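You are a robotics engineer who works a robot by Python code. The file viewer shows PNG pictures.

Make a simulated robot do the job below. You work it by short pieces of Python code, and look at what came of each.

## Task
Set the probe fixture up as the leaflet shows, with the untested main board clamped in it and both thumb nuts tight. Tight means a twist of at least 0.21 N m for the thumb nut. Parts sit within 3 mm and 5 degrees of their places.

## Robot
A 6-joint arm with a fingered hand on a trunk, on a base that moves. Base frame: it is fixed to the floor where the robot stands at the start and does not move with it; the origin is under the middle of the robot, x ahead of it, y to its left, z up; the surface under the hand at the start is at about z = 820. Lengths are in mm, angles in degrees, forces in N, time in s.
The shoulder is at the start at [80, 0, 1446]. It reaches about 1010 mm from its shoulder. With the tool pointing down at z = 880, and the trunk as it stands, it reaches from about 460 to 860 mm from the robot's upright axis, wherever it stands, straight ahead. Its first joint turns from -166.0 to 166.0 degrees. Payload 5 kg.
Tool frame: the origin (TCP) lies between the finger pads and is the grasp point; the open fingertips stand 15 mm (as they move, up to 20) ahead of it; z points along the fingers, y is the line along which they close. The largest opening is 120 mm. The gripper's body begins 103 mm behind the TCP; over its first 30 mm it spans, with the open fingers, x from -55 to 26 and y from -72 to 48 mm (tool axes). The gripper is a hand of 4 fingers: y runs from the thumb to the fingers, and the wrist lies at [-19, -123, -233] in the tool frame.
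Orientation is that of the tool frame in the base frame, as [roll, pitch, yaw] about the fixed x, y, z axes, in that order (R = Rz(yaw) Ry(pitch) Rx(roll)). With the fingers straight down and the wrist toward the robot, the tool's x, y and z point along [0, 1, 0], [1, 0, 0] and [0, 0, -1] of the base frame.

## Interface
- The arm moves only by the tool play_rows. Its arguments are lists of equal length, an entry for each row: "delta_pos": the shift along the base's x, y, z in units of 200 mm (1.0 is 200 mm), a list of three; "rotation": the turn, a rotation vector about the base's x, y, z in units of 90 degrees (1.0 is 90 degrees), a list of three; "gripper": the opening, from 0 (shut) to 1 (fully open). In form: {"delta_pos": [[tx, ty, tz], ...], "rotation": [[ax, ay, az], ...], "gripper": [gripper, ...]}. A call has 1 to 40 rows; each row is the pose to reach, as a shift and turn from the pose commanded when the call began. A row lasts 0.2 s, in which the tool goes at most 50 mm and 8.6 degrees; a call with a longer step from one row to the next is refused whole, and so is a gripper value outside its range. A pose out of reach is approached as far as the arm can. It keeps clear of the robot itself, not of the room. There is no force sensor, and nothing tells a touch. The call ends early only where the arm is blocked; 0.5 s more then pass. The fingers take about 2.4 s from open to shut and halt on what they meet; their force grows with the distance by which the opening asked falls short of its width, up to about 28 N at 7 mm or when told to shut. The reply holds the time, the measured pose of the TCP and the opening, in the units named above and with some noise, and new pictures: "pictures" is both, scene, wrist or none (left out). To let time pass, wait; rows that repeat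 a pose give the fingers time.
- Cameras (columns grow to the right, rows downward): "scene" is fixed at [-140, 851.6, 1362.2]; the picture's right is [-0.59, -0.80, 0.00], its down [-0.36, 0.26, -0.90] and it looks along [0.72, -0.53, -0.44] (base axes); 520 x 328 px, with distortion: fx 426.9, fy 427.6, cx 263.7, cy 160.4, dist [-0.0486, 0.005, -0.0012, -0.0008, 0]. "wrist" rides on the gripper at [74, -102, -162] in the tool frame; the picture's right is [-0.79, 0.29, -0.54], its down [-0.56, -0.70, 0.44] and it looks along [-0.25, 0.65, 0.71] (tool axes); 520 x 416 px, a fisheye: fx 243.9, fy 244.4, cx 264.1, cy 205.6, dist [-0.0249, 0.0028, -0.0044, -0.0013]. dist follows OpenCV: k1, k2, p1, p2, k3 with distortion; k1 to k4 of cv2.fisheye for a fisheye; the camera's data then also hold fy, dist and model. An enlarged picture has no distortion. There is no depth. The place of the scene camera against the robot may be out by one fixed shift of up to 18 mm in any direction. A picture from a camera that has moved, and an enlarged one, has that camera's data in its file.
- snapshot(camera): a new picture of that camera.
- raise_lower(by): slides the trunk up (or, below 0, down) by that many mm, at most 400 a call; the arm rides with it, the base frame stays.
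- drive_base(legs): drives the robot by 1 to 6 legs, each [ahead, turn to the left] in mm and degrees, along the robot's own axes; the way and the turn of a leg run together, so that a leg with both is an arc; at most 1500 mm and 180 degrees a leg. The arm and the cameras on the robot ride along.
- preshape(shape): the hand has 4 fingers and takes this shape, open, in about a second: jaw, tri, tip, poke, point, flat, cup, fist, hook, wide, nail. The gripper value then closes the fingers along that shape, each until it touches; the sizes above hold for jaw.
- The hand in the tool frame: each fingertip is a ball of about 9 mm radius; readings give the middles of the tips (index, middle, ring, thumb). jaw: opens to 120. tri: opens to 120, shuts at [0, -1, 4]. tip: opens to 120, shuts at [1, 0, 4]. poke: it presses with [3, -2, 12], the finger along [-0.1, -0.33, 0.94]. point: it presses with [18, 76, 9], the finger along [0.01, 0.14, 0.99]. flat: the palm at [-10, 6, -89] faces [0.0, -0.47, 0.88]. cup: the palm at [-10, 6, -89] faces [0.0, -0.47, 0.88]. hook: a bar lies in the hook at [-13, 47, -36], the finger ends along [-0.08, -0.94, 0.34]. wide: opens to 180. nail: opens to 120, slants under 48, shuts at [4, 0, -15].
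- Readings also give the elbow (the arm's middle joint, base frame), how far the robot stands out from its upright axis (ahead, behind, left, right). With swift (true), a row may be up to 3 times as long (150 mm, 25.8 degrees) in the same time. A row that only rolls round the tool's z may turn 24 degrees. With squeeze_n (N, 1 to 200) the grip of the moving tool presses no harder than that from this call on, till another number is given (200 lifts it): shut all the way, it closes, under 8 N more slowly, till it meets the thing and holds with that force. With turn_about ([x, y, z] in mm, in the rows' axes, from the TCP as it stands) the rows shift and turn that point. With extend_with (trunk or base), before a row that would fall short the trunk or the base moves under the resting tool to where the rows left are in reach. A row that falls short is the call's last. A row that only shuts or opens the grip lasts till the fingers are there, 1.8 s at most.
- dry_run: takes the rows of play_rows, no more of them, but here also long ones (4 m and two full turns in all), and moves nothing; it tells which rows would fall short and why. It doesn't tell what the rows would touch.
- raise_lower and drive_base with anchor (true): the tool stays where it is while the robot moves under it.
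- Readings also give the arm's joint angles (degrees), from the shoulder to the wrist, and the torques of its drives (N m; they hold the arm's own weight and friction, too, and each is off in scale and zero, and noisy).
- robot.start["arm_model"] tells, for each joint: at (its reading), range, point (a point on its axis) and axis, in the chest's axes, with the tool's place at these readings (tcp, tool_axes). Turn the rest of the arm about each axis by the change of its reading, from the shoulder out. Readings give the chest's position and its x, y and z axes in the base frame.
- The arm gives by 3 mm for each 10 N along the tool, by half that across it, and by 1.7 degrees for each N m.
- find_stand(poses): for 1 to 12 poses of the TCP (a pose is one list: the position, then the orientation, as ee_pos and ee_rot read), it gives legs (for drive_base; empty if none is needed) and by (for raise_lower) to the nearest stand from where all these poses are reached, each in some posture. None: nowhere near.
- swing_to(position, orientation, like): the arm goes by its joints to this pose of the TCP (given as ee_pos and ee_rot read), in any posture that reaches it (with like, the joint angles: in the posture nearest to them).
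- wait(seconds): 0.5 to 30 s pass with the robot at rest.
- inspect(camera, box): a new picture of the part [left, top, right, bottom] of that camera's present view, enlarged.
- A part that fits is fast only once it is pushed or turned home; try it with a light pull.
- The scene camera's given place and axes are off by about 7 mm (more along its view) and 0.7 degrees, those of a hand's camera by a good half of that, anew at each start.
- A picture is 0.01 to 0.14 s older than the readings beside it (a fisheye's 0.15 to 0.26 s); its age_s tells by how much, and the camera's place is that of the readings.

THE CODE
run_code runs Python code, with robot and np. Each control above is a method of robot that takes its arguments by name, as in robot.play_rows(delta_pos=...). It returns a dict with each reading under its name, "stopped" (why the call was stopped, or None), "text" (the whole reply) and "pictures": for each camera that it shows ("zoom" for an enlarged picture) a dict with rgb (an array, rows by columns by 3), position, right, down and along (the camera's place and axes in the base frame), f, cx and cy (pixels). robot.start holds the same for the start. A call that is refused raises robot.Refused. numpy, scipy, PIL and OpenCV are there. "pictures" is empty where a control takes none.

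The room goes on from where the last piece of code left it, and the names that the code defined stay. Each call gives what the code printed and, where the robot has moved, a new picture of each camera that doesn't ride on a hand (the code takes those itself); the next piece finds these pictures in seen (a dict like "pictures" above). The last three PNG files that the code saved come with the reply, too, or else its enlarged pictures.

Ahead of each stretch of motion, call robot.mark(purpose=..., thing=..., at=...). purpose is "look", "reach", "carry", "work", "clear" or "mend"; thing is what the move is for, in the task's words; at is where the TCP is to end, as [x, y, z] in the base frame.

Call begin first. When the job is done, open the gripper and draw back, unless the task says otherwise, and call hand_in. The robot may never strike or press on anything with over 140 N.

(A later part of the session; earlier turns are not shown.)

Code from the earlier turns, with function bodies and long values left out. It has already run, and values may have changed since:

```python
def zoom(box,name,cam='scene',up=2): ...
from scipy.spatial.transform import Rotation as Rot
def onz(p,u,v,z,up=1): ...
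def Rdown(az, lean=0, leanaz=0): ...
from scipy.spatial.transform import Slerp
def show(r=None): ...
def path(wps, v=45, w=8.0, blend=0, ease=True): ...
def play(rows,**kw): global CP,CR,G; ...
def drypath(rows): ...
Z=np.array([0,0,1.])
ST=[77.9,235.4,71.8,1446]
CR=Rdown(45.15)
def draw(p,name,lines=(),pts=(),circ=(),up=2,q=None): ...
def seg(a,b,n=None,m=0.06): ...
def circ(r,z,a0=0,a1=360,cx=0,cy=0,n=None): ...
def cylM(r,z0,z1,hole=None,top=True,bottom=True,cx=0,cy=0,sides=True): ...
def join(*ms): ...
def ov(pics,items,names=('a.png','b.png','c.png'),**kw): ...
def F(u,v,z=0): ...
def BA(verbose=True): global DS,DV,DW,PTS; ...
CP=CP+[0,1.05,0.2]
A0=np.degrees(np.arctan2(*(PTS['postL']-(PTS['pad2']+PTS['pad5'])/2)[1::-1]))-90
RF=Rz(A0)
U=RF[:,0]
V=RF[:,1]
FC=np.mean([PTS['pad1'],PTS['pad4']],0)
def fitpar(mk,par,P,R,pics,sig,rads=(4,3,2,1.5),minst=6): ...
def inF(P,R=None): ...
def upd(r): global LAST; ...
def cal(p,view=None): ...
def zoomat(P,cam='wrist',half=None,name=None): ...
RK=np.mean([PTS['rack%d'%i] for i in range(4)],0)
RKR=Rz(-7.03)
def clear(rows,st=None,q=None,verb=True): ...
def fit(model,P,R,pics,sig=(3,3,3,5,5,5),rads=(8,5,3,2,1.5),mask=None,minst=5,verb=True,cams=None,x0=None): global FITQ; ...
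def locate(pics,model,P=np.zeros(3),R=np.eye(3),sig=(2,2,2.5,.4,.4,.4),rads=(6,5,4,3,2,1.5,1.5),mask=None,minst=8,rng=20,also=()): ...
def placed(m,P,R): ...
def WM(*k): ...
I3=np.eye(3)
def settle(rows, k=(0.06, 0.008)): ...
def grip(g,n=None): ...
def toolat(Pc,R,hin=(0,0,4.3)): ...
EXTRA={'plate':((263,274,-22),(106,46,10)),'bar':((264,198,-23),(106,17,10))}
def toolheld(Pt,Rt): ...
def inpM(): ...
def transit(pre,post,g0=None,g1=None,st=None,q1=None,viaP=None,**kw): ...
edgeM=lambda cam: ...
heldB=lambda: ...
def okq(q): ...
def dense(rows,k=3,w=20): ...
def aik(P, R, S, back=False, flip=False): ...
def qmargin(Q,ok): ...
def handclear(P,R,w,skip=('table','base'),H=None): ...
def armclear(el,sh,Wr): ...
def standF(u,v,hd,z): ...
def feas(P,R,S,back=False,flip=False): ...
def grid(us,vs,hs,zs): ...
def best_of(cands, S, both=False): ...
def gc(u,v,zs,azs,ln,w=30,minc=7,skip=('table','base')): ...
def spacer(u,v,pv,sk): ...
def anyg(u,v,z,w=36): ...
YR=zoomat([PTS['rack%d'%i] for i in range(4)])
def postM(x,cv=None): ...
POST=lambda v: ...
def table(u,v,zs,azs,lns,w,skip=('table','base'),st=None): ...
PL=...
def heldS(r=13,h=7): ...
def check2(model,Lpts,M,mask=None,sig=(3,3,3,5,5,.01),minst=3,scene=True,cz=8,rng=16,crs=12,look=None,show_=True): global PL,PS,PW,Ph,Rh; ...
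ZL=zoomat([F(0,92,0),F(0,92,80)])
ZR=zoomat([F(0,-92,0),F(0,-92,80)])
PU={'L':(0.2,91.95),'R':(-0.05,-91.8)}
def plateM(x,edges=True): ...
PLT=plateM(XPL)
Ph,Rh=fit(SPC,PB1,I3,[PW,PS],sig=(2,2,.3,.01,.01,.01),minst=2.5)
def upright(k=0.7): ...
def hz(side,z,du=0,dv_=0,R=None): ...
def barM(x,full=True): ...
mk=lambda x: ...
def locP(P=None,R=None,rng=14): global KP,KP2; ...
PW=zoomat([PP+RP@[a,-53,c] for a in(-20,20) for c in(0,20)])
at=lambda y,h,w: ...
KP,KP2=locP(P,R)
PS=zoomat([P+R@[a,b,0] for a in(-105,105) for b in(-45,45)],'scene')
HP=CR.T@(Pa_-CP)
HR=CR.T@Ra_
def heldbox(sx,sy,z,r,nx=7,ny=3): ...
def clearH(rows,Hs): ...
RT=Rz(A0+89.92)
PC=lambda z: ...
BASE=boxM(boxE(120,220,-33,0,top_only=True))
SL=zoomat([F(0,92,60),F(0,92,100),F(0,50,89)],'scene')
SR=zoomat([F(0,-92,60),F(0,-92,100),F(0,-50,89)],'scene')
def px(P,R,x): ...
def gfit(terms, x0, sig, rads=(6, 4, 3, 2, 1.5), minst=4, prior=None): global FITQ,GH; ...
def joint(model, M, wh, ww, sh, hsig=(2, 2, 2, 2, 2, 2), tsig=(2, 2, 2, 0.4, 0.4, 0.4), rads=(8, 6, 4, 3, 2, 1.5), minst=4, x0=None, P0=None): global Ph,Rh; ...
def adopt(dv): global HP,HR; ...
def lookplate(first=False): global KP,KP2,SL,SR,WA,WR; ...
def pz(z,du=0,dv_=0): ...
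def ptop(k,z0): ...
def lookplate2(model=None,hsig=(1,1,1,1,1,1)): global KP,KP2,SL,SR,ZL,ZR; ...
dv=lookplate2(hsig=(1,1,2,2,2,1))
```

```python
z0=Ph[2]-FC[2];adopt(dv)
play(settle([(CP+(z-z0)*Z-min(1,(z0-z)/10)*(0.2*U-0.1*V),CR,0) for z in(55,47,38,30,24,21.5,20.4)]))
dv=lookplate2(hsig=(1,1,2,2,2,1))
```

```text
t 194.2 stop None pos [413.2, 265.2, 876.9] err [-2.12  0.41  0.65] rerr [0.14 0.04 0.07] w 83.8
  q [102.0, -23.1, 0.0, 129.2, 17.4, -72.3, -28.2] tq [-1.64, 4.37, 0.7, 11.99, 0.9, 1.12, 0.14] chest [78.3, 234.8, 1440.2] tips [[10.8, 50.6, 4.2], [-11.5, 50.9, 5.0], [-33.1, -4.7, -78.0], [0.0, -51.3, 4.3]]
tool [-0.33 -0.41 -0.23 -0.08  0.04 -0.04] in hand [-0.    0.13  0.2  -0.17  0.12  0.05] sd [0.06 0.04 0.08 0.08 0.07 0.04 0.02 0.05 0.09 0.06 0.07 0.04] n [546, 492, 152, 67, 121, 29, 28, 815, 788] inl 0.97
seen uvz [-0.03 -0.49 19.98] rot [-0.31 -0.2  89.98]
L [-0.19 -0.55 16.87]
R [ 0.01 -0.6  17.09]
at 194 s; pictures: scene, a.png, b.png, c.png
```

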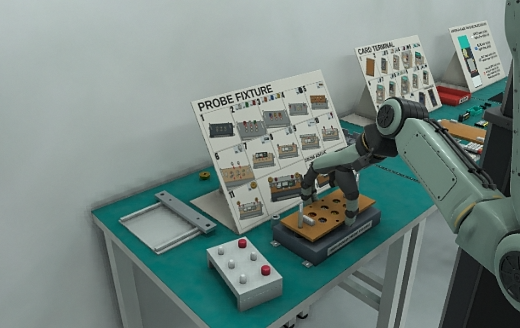

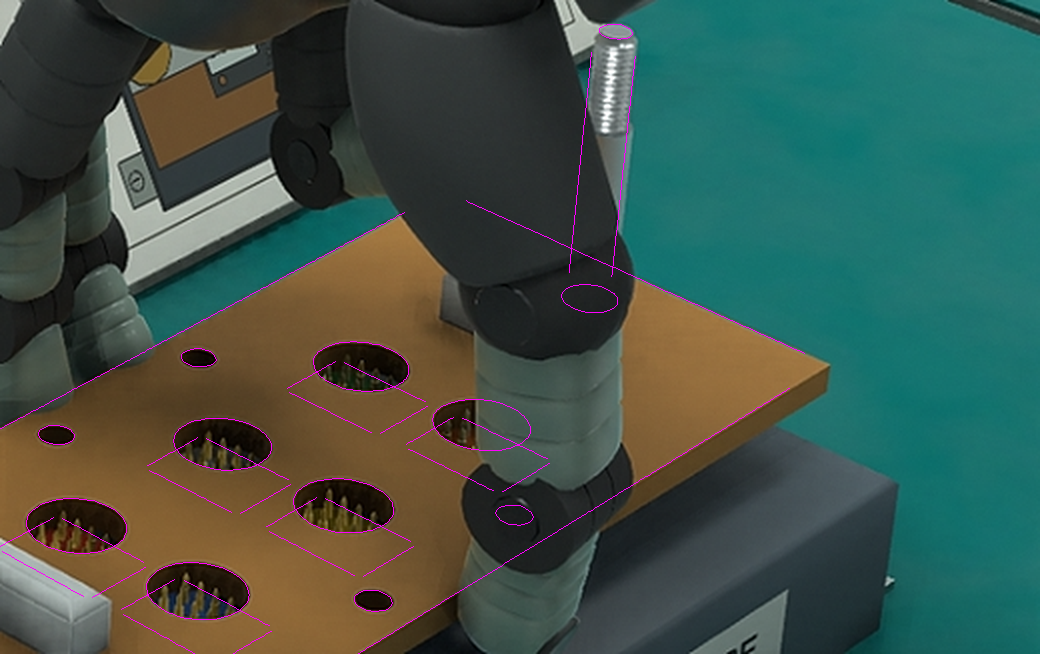

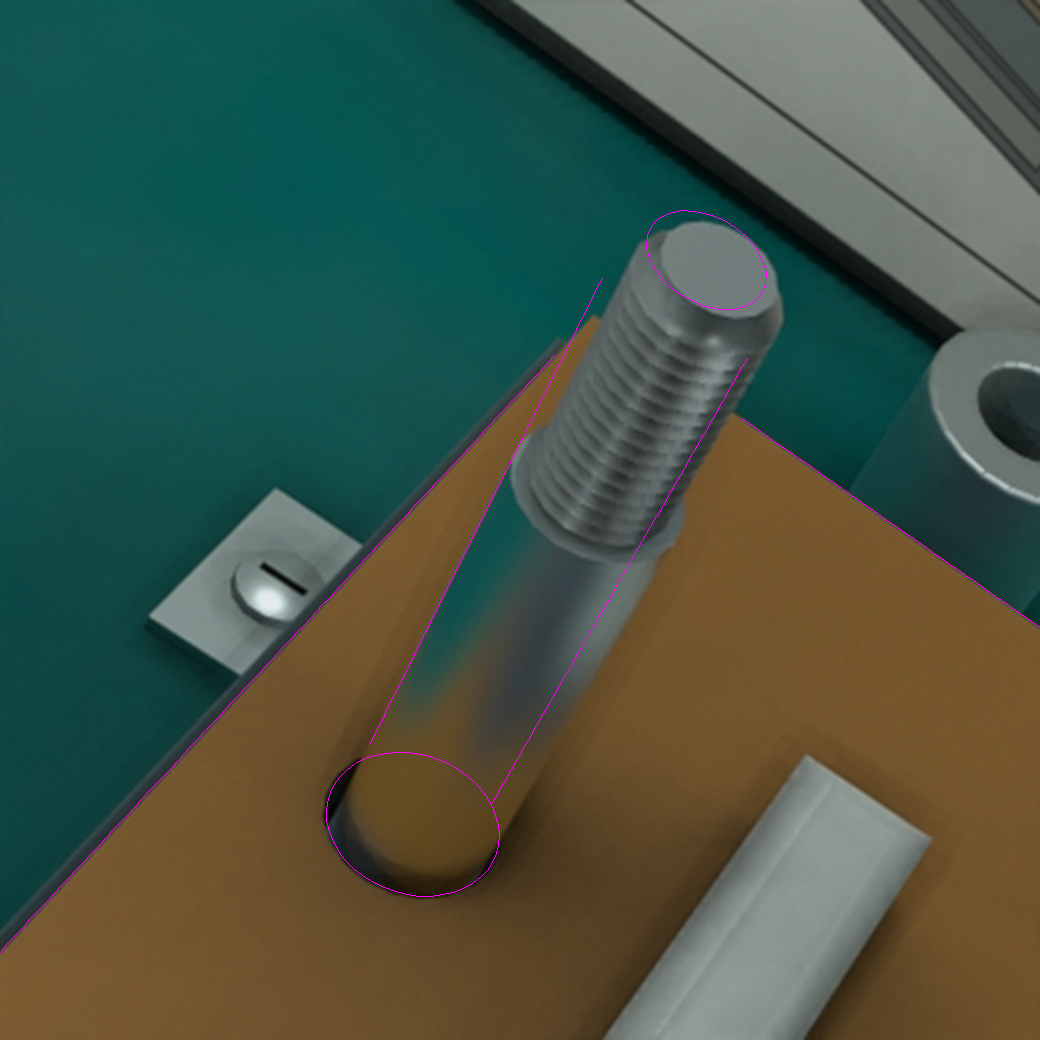

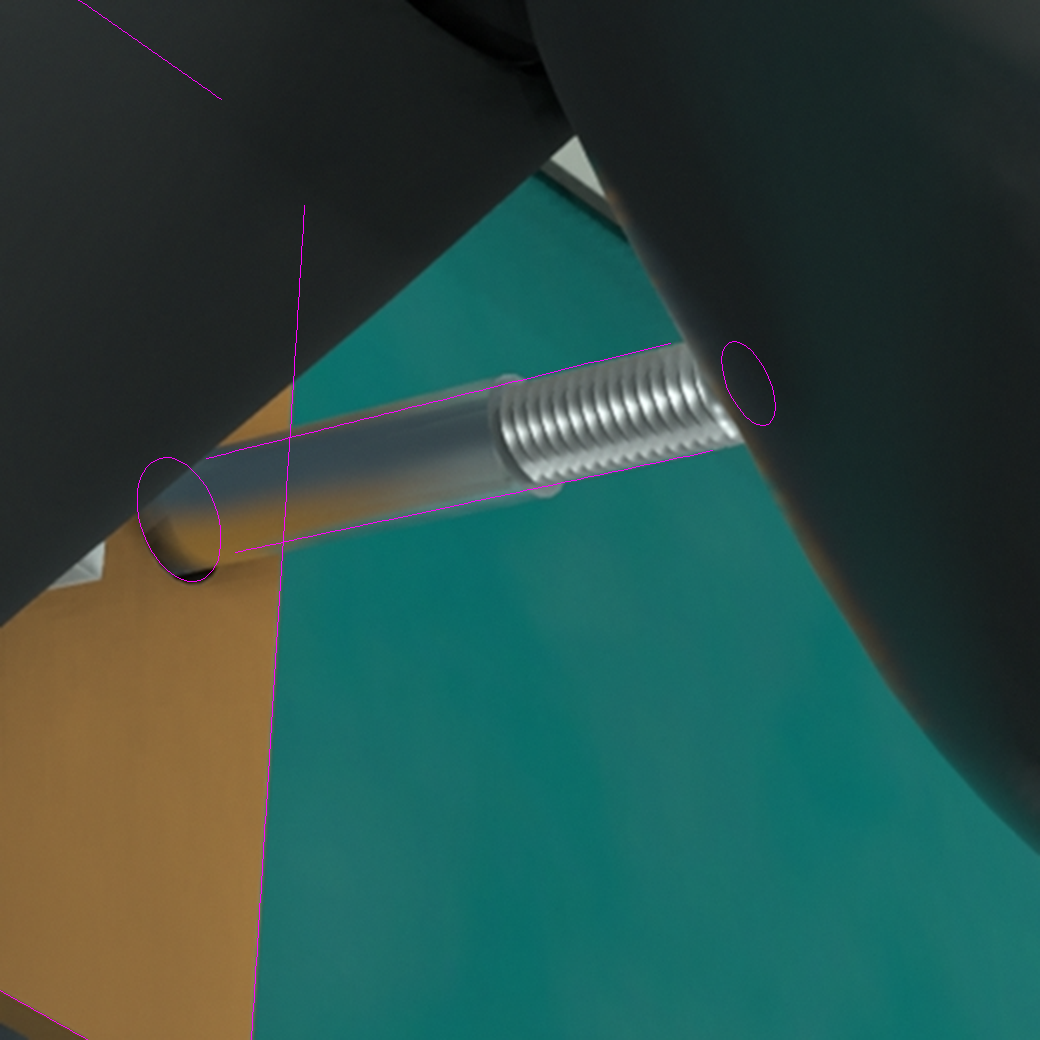

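```python
adopt(dv);PPf,RPf=Ph.copy(),Rh.copy()
rc=np.array([PTS['rack%d'%i] for i in range(4)])
WR=zoomat(list(rc));WR['dv']=np.zeros(6);SRK=zoomat(list(rc)+[RK+25*Z],'scene')
print(inF(RK,RKR),RK)
for nm,uv in dict(g1=(262,360),g2=(468,505),g3=(652,650),g4=(488,280),r1=(325,158),r2=(648,402)).items(): print(nm,(RKR.T@(onz(cal(YR),*uv,RK[2]+5,2)-RK)).round(1))
draw(WR,'a.png');draw(SRK,'b.png');
zoom([215,225,300,300],'c.png');
```

```text
uvz [  6.41 237.66   6.79] rot [  0.     0.   -12.87] [397.6  501.64 861.58]
g1 [47.3 23.5  5. ]
g2 [-0.8 21.8  5. ]
g3 [-44.3  22.7   5. ]
g4 [  0.6 -22.1   5. ]
r1 [ 45.7 -21.7   5. ]
r2 [-43.8 -21.9   5. ]
at 194 s; pictures: a.png, b.png, c.png
```

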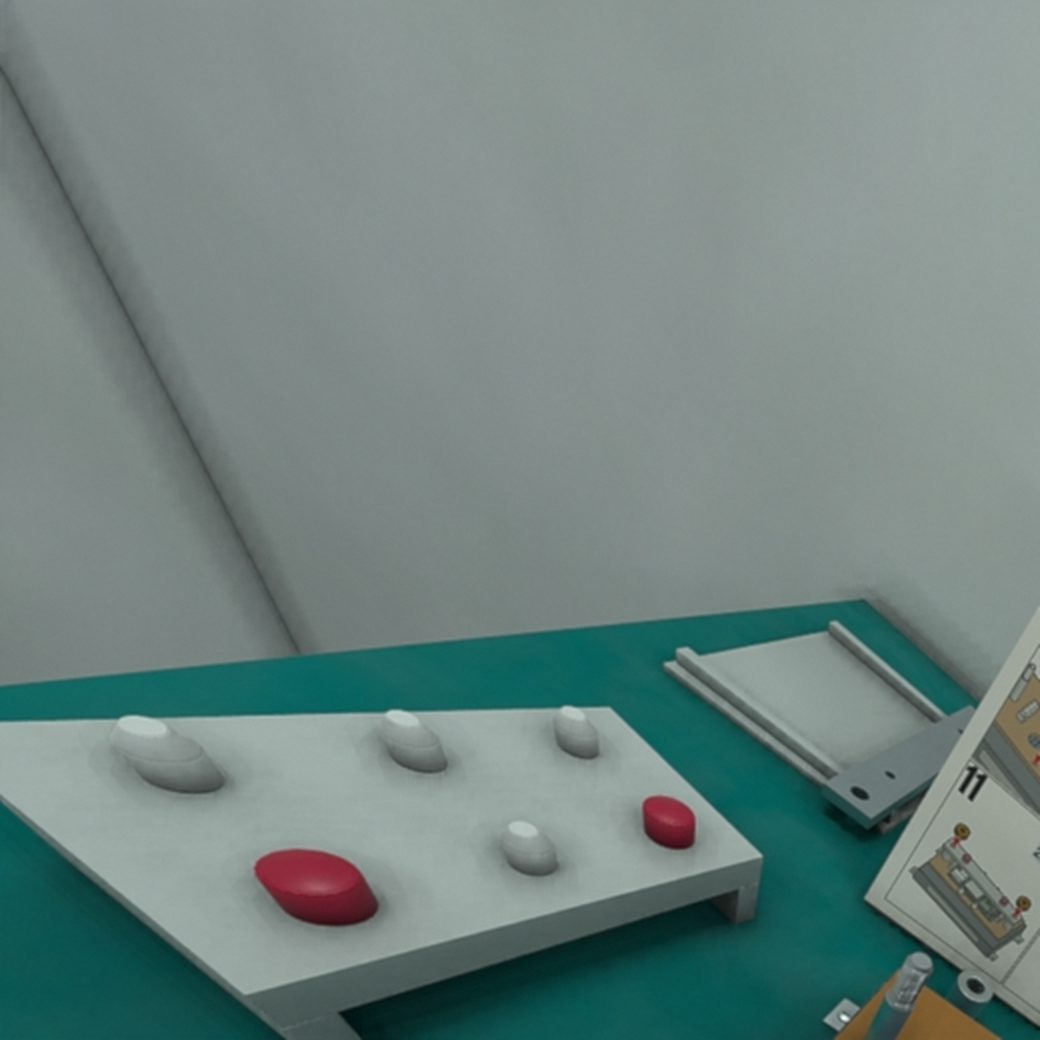

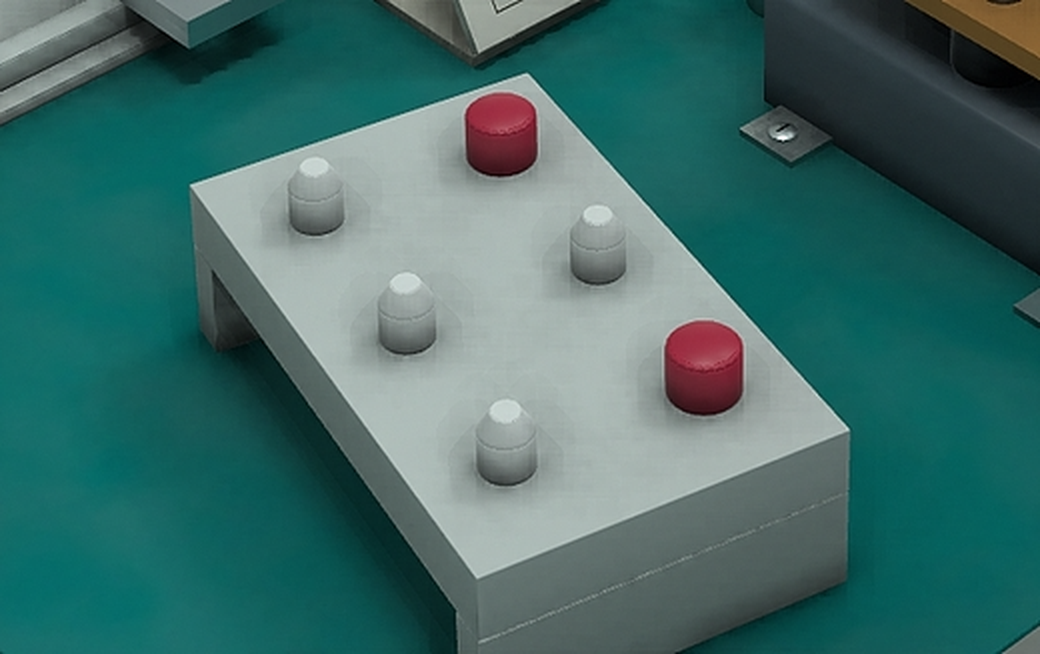

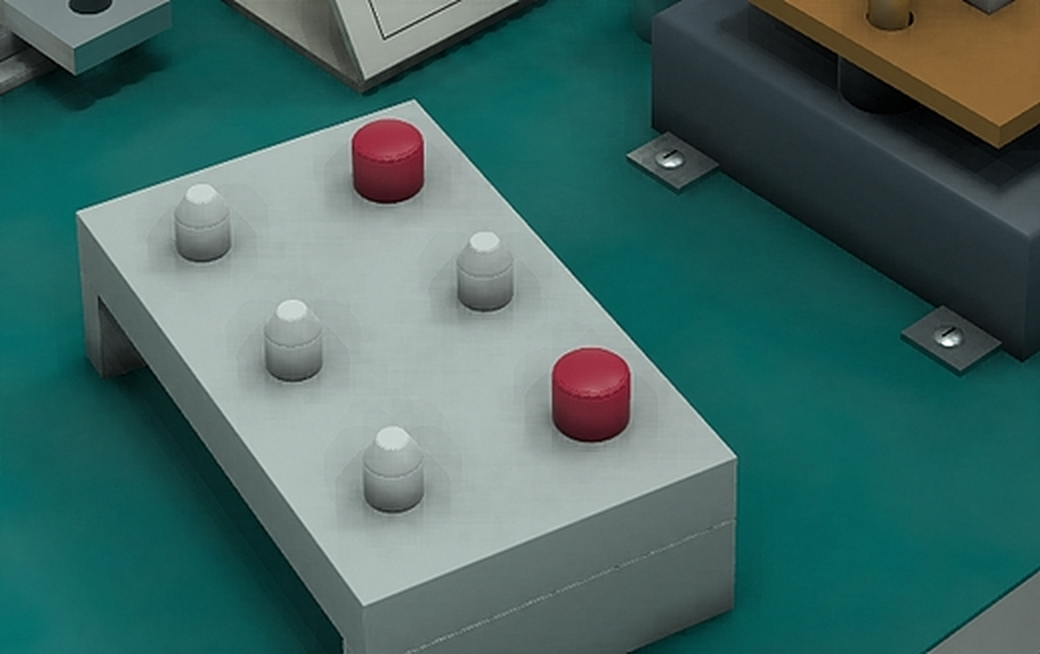

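```python
def coneS(r0,z0,r1,z1,cx=0,cy=0):
    def m(cam):
        a=np.arctan2(cam[1]-cy,cam[0]-cx);d=np.hypot(cam[0]-cx,cam[1]-cy);rr=r0+(r1-r0)*(cam[2]-z0)/(z1-z0);h=np.arccos(np.clip(rr/d,-1,1));L=[]
        if abs(rr/d)<1:
            for s in(-1,1):
                b=a+s*h;L.append(seg((cx+r0*np.cos(b),cy+r0*np.sin(b),z0),(cx+r1*np.cos(b),cy+r1*np.sin(b),z1)))
        return L
    return m
def gpin(r,h,rt,ht,cx=0,cy=0):
    c=cylM(r,0,h,top=False,cx=cx,cy=cy);k=coneS(r,h,rt,ht,cx,cy)
    return lambda cam:c(cam)+k(cam)+[circ(rt,ht,cx=cx,cy=cy)]
GP=[(45,22),(0,22),(-45,22),(0,-22)];RPn=[(45,-22),(-45,-22)]
mk=lambda x:join(*[gpin(*x[:4],cx=a*x[6]/45+x[8],cy=b*x[7]/22+x[9]) for a,b in GP],*[cylM(x[4],0,x[5],cx=a*x[6]/45+x[8],cy=b*x[7]/22+x[9]) for a,b in RPn])
x=fitpar(mk,[6,8,3,15,8,12,45,22,0,0],RK,RKR,[SRK,YR,WR],[.5,1,.5,2,.5,2,1,1,1,1],rads=(6,4,3,2,1.5),minst=3)
ov([SRK,YR],[(mk(x),RK,RKR)])
```

```text
[ 5.9   8.92  3.15 13.93  7.75 11.43 45.02 22.53 -0.01  0.02] inl 0.8269831355402874
at 194 s; pictures: a.png, b.png
```

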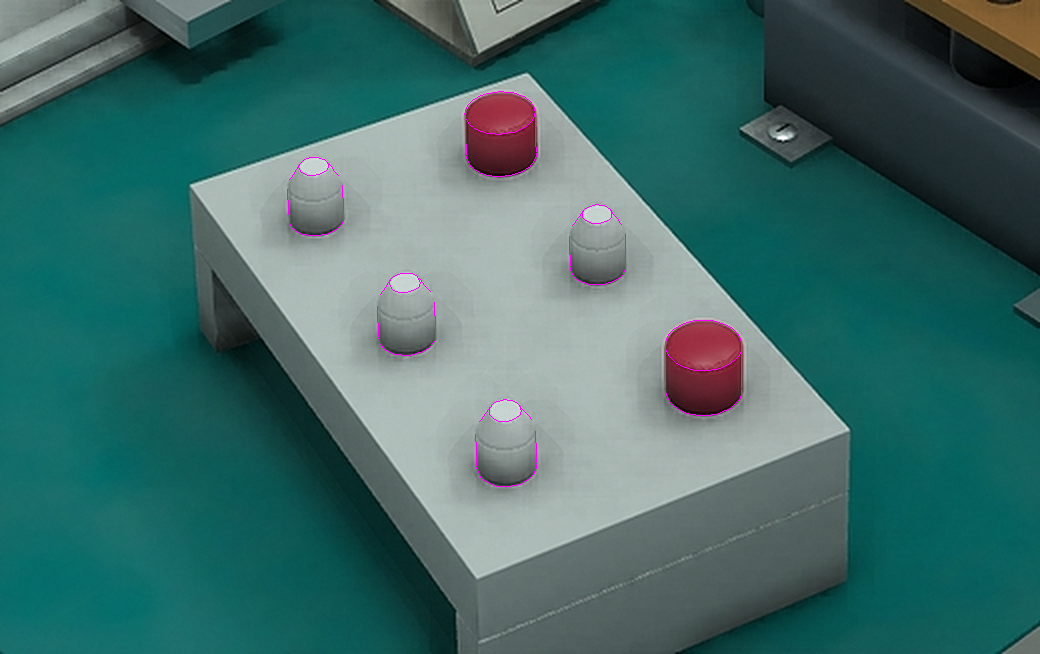

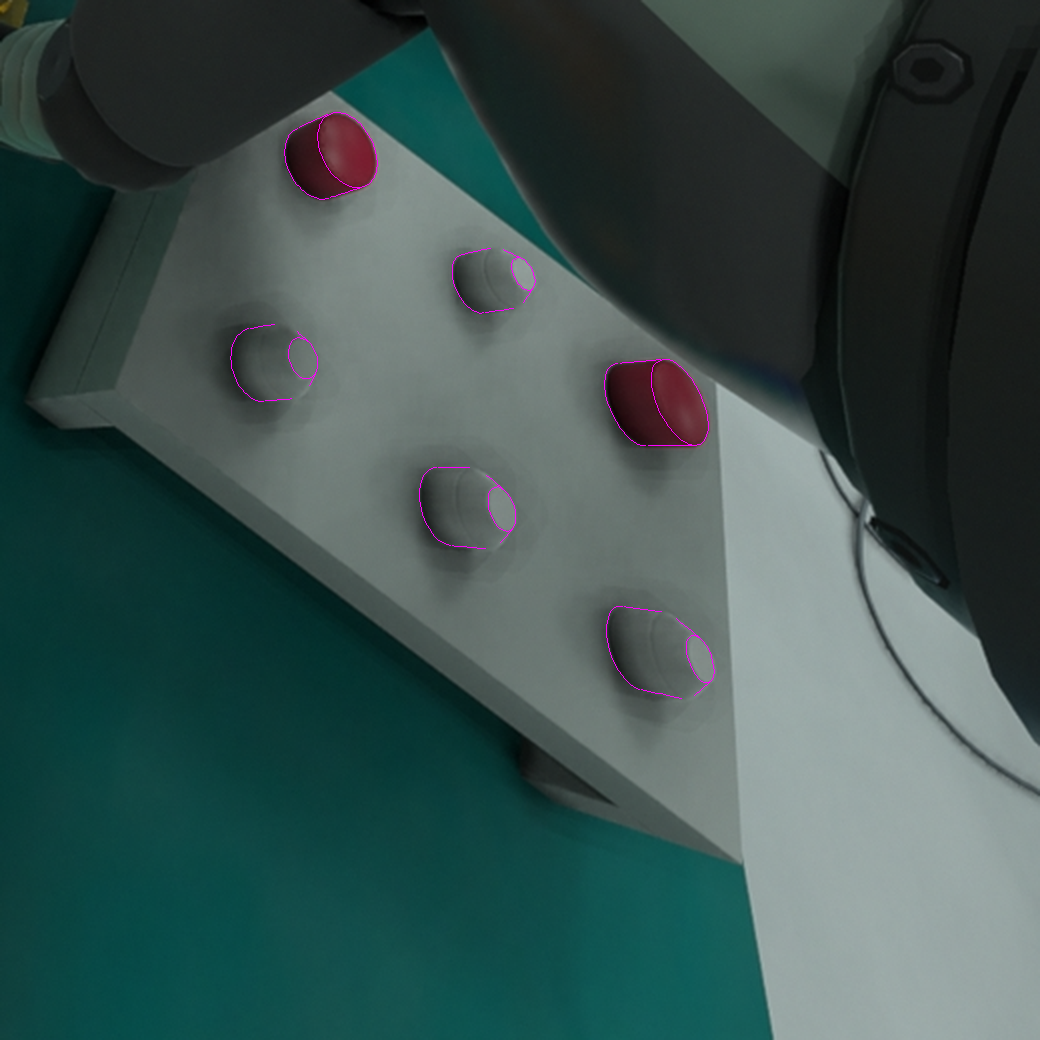

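```python
zoom([205,155,265,205],'a.png');zoom([448//2,365//2,560//2,455//2],'b.png','wrist');
w_=zoom([0,0,520,416],'c.png','wrist')
```

```text
at 194 s; pictures: a.png, b.png, c.png
```

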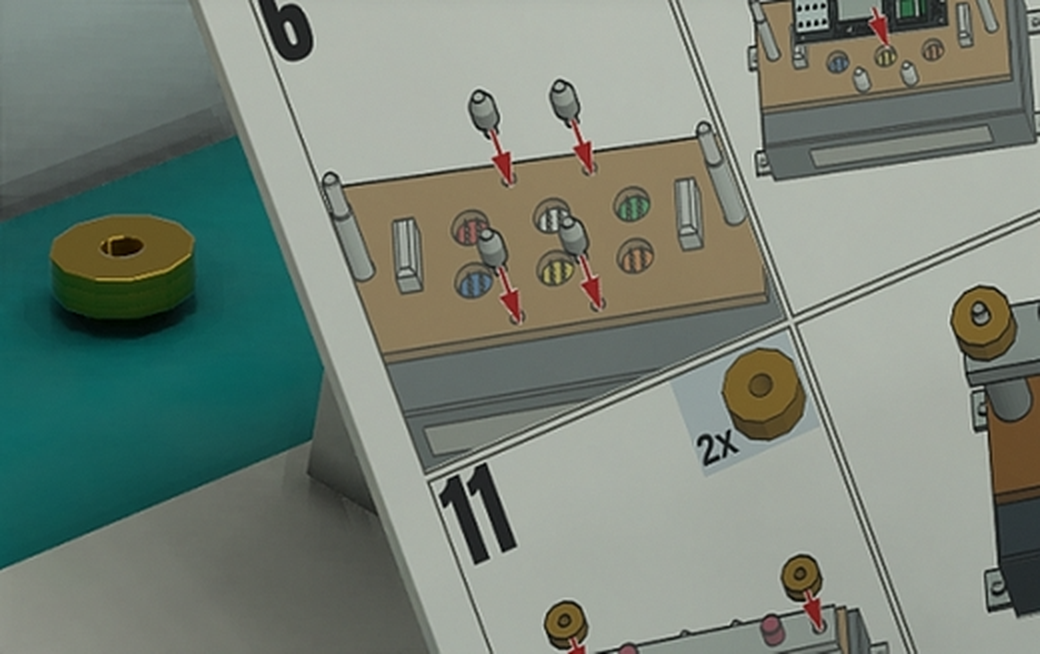

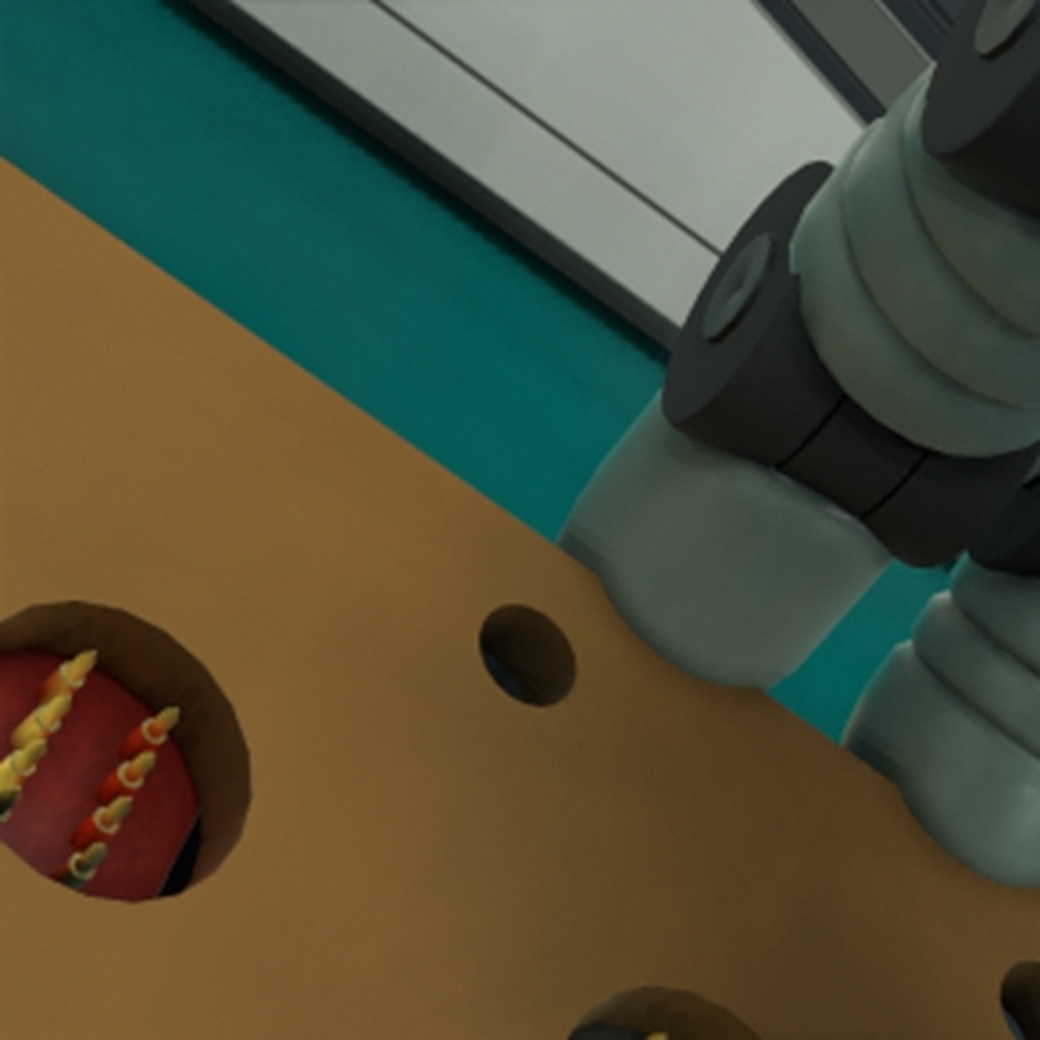

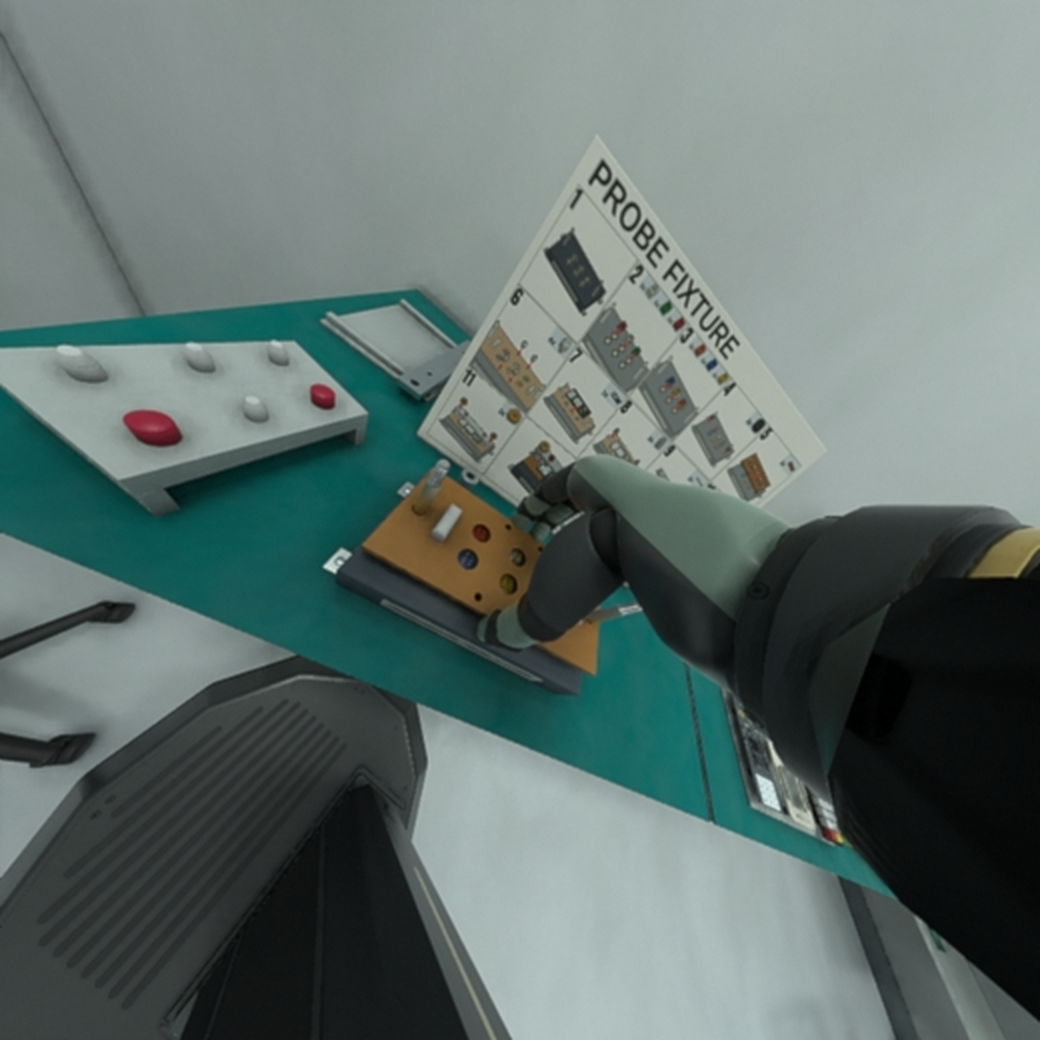

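```python
GPIN=gpin(5.95,8.9,3.1,13.95);RPIN=cylM(7.8,0,11.5)
GPw=[RK+RKR@[a,b*22.5/22,0] for a,b in GP];RPw=[RK+RKR@[a,b*22.5/22,0] for a,b in RPn]
print([inF(p) for p in GPw+RPw])
EXTRA.pop('blocks');EXTRA['plateF']=((0,0,10),(45,105,10));EXTRA['stopL']=((0,68,25),(15,4.5,6));EXTRA['stopR']=((0,-68,25),(15,4.5,6))
sk=('table','base','plateF','pins','rack')
for p in GPw:
    u,v,z=RF.T@(p-FC);table(u,v,[z+9,z+40],range(-15,50,10),(0,),22,sk)
for u,v in((36.6,20),(36.6,-20),(-36.6,20),(-36.6,-20)): table(u,v,[29,60],range(-15,50,10),(0,),22,sk)
```

```text
['uvz [ 55.29 249.57   6.79]', 'uvz [ 11.42 259.59   6.79]', 'uvz [-32.45 269.62   6.79]', 'uvz [  1.4  215.73   6.79]', 'uvz [ 45.27 205.7    6.79]', 'uvz [-42.47 225.75   6.79]']
ln 0 -15: 7|bar 80 ; -5: 7|leaf 81 ; 5: 6|leaf 82 ; 15: 7|leaf 86 ; 25: 9|bar 87 ; 35: 23|bar 89 ; 45: 24|bar 92
ln 0 -15: 2|postL 112 ; -5: 1|postL 117 ; 5: -0|leaf 118 ; 15: 0|bar 118 ; 25: 2|bar 117 ; 35: 4|postL 112 ; 45: 16|postL 106
ln 0 -15: -2|postL 116 ; -5: -4|postL 122 ; 5: -50|postL 127 ; 15: -50|postL 130 ; 25: -50|postL 132 ; 35: -3|postL 130 ; 45: -0|postL 125
ln 0 -15: -2|postL 68 ; -5: -3|postL 72 ; 5: -3|postL 74 ; 15: -2|postL 76 ; 25: 14|postL 79 ; 35: 15|postL 83 ; 45: 17|postL 76
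ln 0 -15: 14|stopL 27 ; -5: 14|stopL 31 ; 5: 15|stopL 35 ; 15: 17|stopL 39 ; 25: 18|stopL 42 ; 35: 16|stopL 40 ; 45: 12|stopL 36
ln 0 -15: 15|postR 33 ; -5: 16|stopR 35 ; 5: 16|stopR 31 ; 15: 13|stopR 27 ; 25: 11|stopR 23 ; 35: 10|stopR 19 ; 45: 9|stopR 16
ln 0 -15: 7|stopL 39 ; -5: 7|stopL 34 ; 5: 8|stopL 30 ; 15: 10|stopL 25 ; 25: 9|stopL 20 ; 35: 8|stopL 17 ; 45: 8|stopL 14
ln 0 -15: 8|postR 12 ; -5: 9|postR 18 ; 5: 6|postR 24 ; 15: 3|postR 29 ; 25: 2|postR 30 ; 35: 1|postR 32 ; 45: 1|postR 36
at 194 s; pictures: none, as the robot has not moved
```

```python
def tab2(u,v,zs,azs,lns):
    for ln in lns:
        print('ln',ln,' '.join('%d:%.0f'%(az,min(feas(toolat(F(u,v,z),Rdown(A0+az,ln,A0+az+90)),Rdown(A0+az,ln,A0+az+90),[ST])[0] for z in zs)) for az in azs))
for p in GPw[1:3]:
    u,v,z=RF.T@(p-FC);print(u,v);tab2(u,v,[z+9,z+40],range(-45,80,10),(0,8,16))
for u,v in((36.6,-20),(-36.6,20),(-36.6,-20)): print(u,v);tab2(u,v,[29,60],range(-45,50,10),(0,8,16))
```

```text
11.423393700294085 259.5947272360481
ln 0 -45:4 -35:7 -25:4 -15:2 -5:1 5:-0 15:0 25:2 35:4 45:16 55:21 65:23 75:19
ln 8 -45:5 -35:2 -25:0 -15:-1 -5:-2 5:-1 15:1 25:5 35:20 45:22 55:25 65:19 75:13
ln 16 -45:0 -35:-2 -25:-4 -15:-4 -5:-3 5:-0 15:18 25:20 35:23 45:26 55:20 65:14 75:9
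-32.44557074124969 269.62039224274804
ln 0 -45:-0 -35:3 -25:0 -15:-2 -5:-4 5:-50 15:-50 25:-50 35:-3 45:-0 55:4 65:18 75:21
ln 8 -45:2 -35:-2 -25:-4 -15:-50 -5:-50 5:-50 15:-50 25:-3 35:1 45:17 55:19 65:21 75:15
ln 16 -45:-3 -35:-50 -25:-50 -15:-50 -5:-50 5:-50 15:-5 25:16 35:18 45:21 55:22 65:16 75:10
36.6 -20
ln 0 -45:16 -35:15 -25:15 -15:15 -5:16 5:16 15:13 25:11 35:10 45:9
ln 8 -45:14 -35:14 -25:15 -15:16 -5:13 5:11 15:9 25:9 35:9 45:4
ln 16 -45:14 -35:15 -25:14 -15:10 -5:8 5:6 15:6 25:6 35:5 45:-0
-36.6 20
ln 0 -45:8 -35:7 -25:7 -15:7 -5:7 5:8 15:10 25:9 35:8 45:8
ln 8 -45:7 -35:7 -25:7 -15:8 -5:9 5:8 15:6 25:6 35:6 45:2
ln 16 -45:7 -35:7 -25:8 -15:7 -5:4 5:2 15:2 25:3 35:2 45:-3
-36.6 -20
ln 0 -45:8 -35:8 -25:8 -15:8 -5:9 5:6 15:3 25:2 35:1 45:1
ln 8 -45:8 -35:8 -25:9 -15:7 -5:3 5:0 15:-1 25:-1 35:0 45:-1
ln 16 -45:8 -35:8 -25:2 -15:-2 -5:-4 5:-4 15:-4 25:-3 35:-1 45:-50
at 194 s; pictures: none, as the robot has not moved
```

```python
robot.mark(purpose='clear',thing='orange plate',at=[float(x) for x in CP+40*Z])
grip(97/120)
play(path([(CP+40*Z,CR,112/120,16)]))
r=robot.preshape(shape='tip');upd(r);G=1.0;show()
Rg=Rdown(A0+25);Pg=toolat(GPw[0]+9*Z,Rg,(1.0,0.0,3.9))
EXTRA.pop('pins');
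for i,p in enumerate(GPw+RPw): EXTRA['pin%d'%i]=(tuple(RF.T@(p-FC)+[0,0,7]),(6,6,7))
rows=settle(transit([],[(Pg+40*Z,Rg,24/120,25),(Pg+13*Z,Rg,20/120,14)],1,24/120,viaP=[(F(20,60,130),Rdown(A0+8)),(F(45,180,120),Rdown(A0+18))],N=30,margin=22,w=80))
t=drypath(rows);print(len(rows),t);D=dense(rows,w=14);b=clear(D)[0]
for P,R,g in rows: print(inF(P),round(g*120))
```

```text
t 195.7 stop None pos [414.4, 263.7, 876.8] err [-0.58 -0.68  0.78] rerr [ 0.23 -0.1   0.1 ] w 97.9
  q [102.1, -22.9, 0.0, 129.1, 17.5, -72.3, -28.3] tq [-1.76, 4.21, 0.97, 11.54, 0.78, 1.03, 0.13] chest [78.2, 234.7, 1440.2] tips [[11.7, 57.9, 5.4], [-12.3, 57.8, 5.2], [-32.8, -8.3, -67.3], [-0.1, -59.2, 3.5]]
t 197.0 stop None pos [413.7, 265.2, 917.1] err [-1.28  0.82  1.08] rerr [ 0.23 -0.1   0.1 ] w 113.4
  q [101.9, -21.6, 0.0, 135.1, 16.8, -79.3, -25.9] tq [-2.0, 5.19, 0.76, 11.29, 0.64, 0.97, 0.19] chest [78.1, 234.8, 1440.2] tips [[11.7, 65.0, 5.4], [-11.1, 64.4, 4.6], [-33.3, -8.6, -65.8], [0.7, -65.6, 3.3]]
t 197.9 stop None pos [413.7, 265.1, 917.1] err [-1.28  0.72  1.08] rerr [ 0.23 -0.1   0.1 ] w 120.1
  q [101.9, -21.6, 0.0, 135.1, 16.8, -79.3, -25.9] tq [-1.65, 4.53, 0.77, 10.91, 0.76, 1.0, 0.14] chest [78.2, 234.8, 1440.2] tips [[0.3, 68.1, 3.0], [-11.0, -3.7, -49.6], [-33.3, -8.6, -65.8], [-0.5, -70.6, 1.8]]
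plan cost 81.0 lim 0.0 len 257.0 {'postL': 21.9}
18 every row is in reach
clear {'postL': (4.9, 25, 15), 'rack': (11.9, 53, 15), 'stopL': (29.0, 20, 15), 'pin0': (3.7, 53, 15), 'pin1': (16.0, 53, 15), 'pin3': (25.4, 52, 17), 'pin4': (20.0, 49, 15)} ikerr 0.0001 qend [ 54. -12.   0. 123.   3. -74.  -5.] J6 min -79.0
uvz [-0.13  6.78 62.35] 115
uvz [ 0.69 20.8  64.5 ] 106
uvz [ 1.73 34.44 66.37] 96
uvz [ 3.02 47.76 67.92] 86
uvz [ 4.55 60.83 69.14] 77
uvz [ 6.35 73.71 70.04] 67
uvz [ 8.4  86.47 70.62] 57
uvz [10.71 99.15 70.89] 48
uvz [ 13.27 111.8   70.86] 38
uvz [ 16.24 125.1   70.54] 28
uvz [ 23.61 153.65  68.87] 24
uvz [ 36.   194.98  65.27] 24
uvz [ 49.62 233.2   61.11] 24
uvz [ 55.6  248.39  52.63] 23
uvz [ 55.71 248.66  39.24] 21
uvz [ 55.71 248.66  33.08] 20
uvz [ 55.71 248.66  32.74] 20
uvz [ 55.71 248.66  32.69] 20
at 198 s; pictures: scene
```

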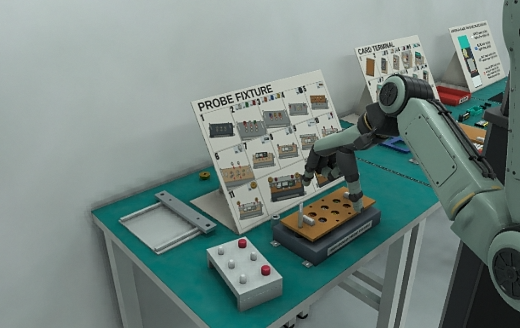

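```python
def arc(Pa,Ra,Pb,Rb,top,n=14,k=0.55,side=0):
    # smooth arc from a to b that leaves and arrives vertically; top = height of its crest (world z)
    h=(top-0.125*(Pa[2]+Pb[2]))/0.75;sd=side*U;c1=np.r_[Pa[:2]*(1-0.05)+Pb[:2]*0.05,h]+sd;c2=np.r_[Pb[:2]*(1-0.05)+Pa[:2]*0.05,h]+sd;sl=Slerp([0,1],Rot.from_matrix([Ra,Rb]));o=[]
    for t in np.linspace(0,1,n+1)[1:]:
        s=t*t*(3-2*t);o.append(((1-t)**3*Pa+3*(1-t)**2*t*c1+3*(1-t)*t*t*c2+t**3*Pb,sl(s).as_matrix(),s))
    return o
def arcrows(pre,post,top,g0=None,g1=None,side=0,v=42):
    g0=G if g0 is None else g0;g1=g0 if g1 is None else g1;a=pre[-1] if pre else (CP,CR)
    A=arc(a[0],a[1],post[0][0],post[0][1],top,side=side)[:-1]
    return settle(path(list(pre)+[(P,R,g0+(g1-g0)*s,v) for P,R,s in A]+list(post),blend=0.4))
rows=arcrows([],[(Pg+30*Z,Rg,21/120,30),(Pg+13*Z,Rg,20/120,14)],FC[2]+112,1,21/120)
t=drypath(rows);print(len(rows),t);D=dense(rows,w=14);b=clear(D)[0]
def lookpin(P,model,others):
    global PS,PW,PL,Ph,Rh
    PS=zoomat([P+7*Z],'scene');PW=zoomat([P+7*Z]);PL=zoomat([RK+RKR@[a,b,0] for a in(-70,70) for b in(-42,42)])
    M=join(WM('rack'),*[placed(m,p,I3) for m,p in others])
    dv=locate([PL,PW],join(M,placed(model,P,I3)),rng=14,minst=3,rads=(8,6,4,3,2,1.5,1.5))
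    Ph,Rh=fit(model,P,I3,[PW,PS],sig=(.6,.6,.2,.01,.01,.01),minst=2.5,rads=(4,3,2,1.5));print(inF(Ph),Ph-P)
    ov([PS,PW],[(model,Ph,Rh)]);ov([PL],[(M,np.zeros(3),I3)],names=['c.png']);return dv
if 'every' in t and b['postL'][0]>14:
    robot.mark(purpose='reach',thing='grey locating pin',at=[float(x) for x in Pg]);play(rows)
    dv=lookpin(GPw[0],GPIN,[(GPIN,p) for p in GPw[1:]]+[(RPIN,p) for p in RPw])
```

```text
15 every row is in reach
clear {'postL': (23.2, 15, 15), 'rack': (11.9, 44, 15), 'pin0': (3.7, 44, 15), 'pin1': (16.0, 44, 15), 'pin3': (25.4, 43, 17), 'pin4': (20.0, 40, 15)} ikerr 0.0001 qend [ 54. -12.   0. 123.   3. -74.  -5.] J6 min -87.0
t 201.3 stop None pos [445.3, 519.2, 886.8] err [-0.23  1.6  -0.68] rerr [ 0.1   0.41 -0.04] w 17.1
  q [54.4, -11.5, 0.0, 122.8, 3.4, -74.7, -5.1] tq [-1.67, 9.0, 0.88, 11.54, 0.28, 1.21, 0.13] chest [78.1, 234.7, 1440.2] tips [[0.4, 18.8, 5.5], [-10.4, -4.5, -55.8], [-33.0, -7.7, -65.0], [-0.3, -19.0, 3.3]]
tool true-cmd [-0.47  0.22  0.43 -0.06  0.39  0.03] sd [0.07 0.09 0.13 0.19 0.13 0.05] n [689, 115] inl 0.92
fit d [ 0.08 -0.05  0.05  0.   -0.   -0.  ] sd [0.18 0.08 0.17 0.01 0.01 0.01] n [39, 63] inl 0.92
uvz [ 55.37 249.51   6.84] [ 0.08 -0.05  0.05]
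at 201 s; pictures: scene, a.png, b.png, c.png
```

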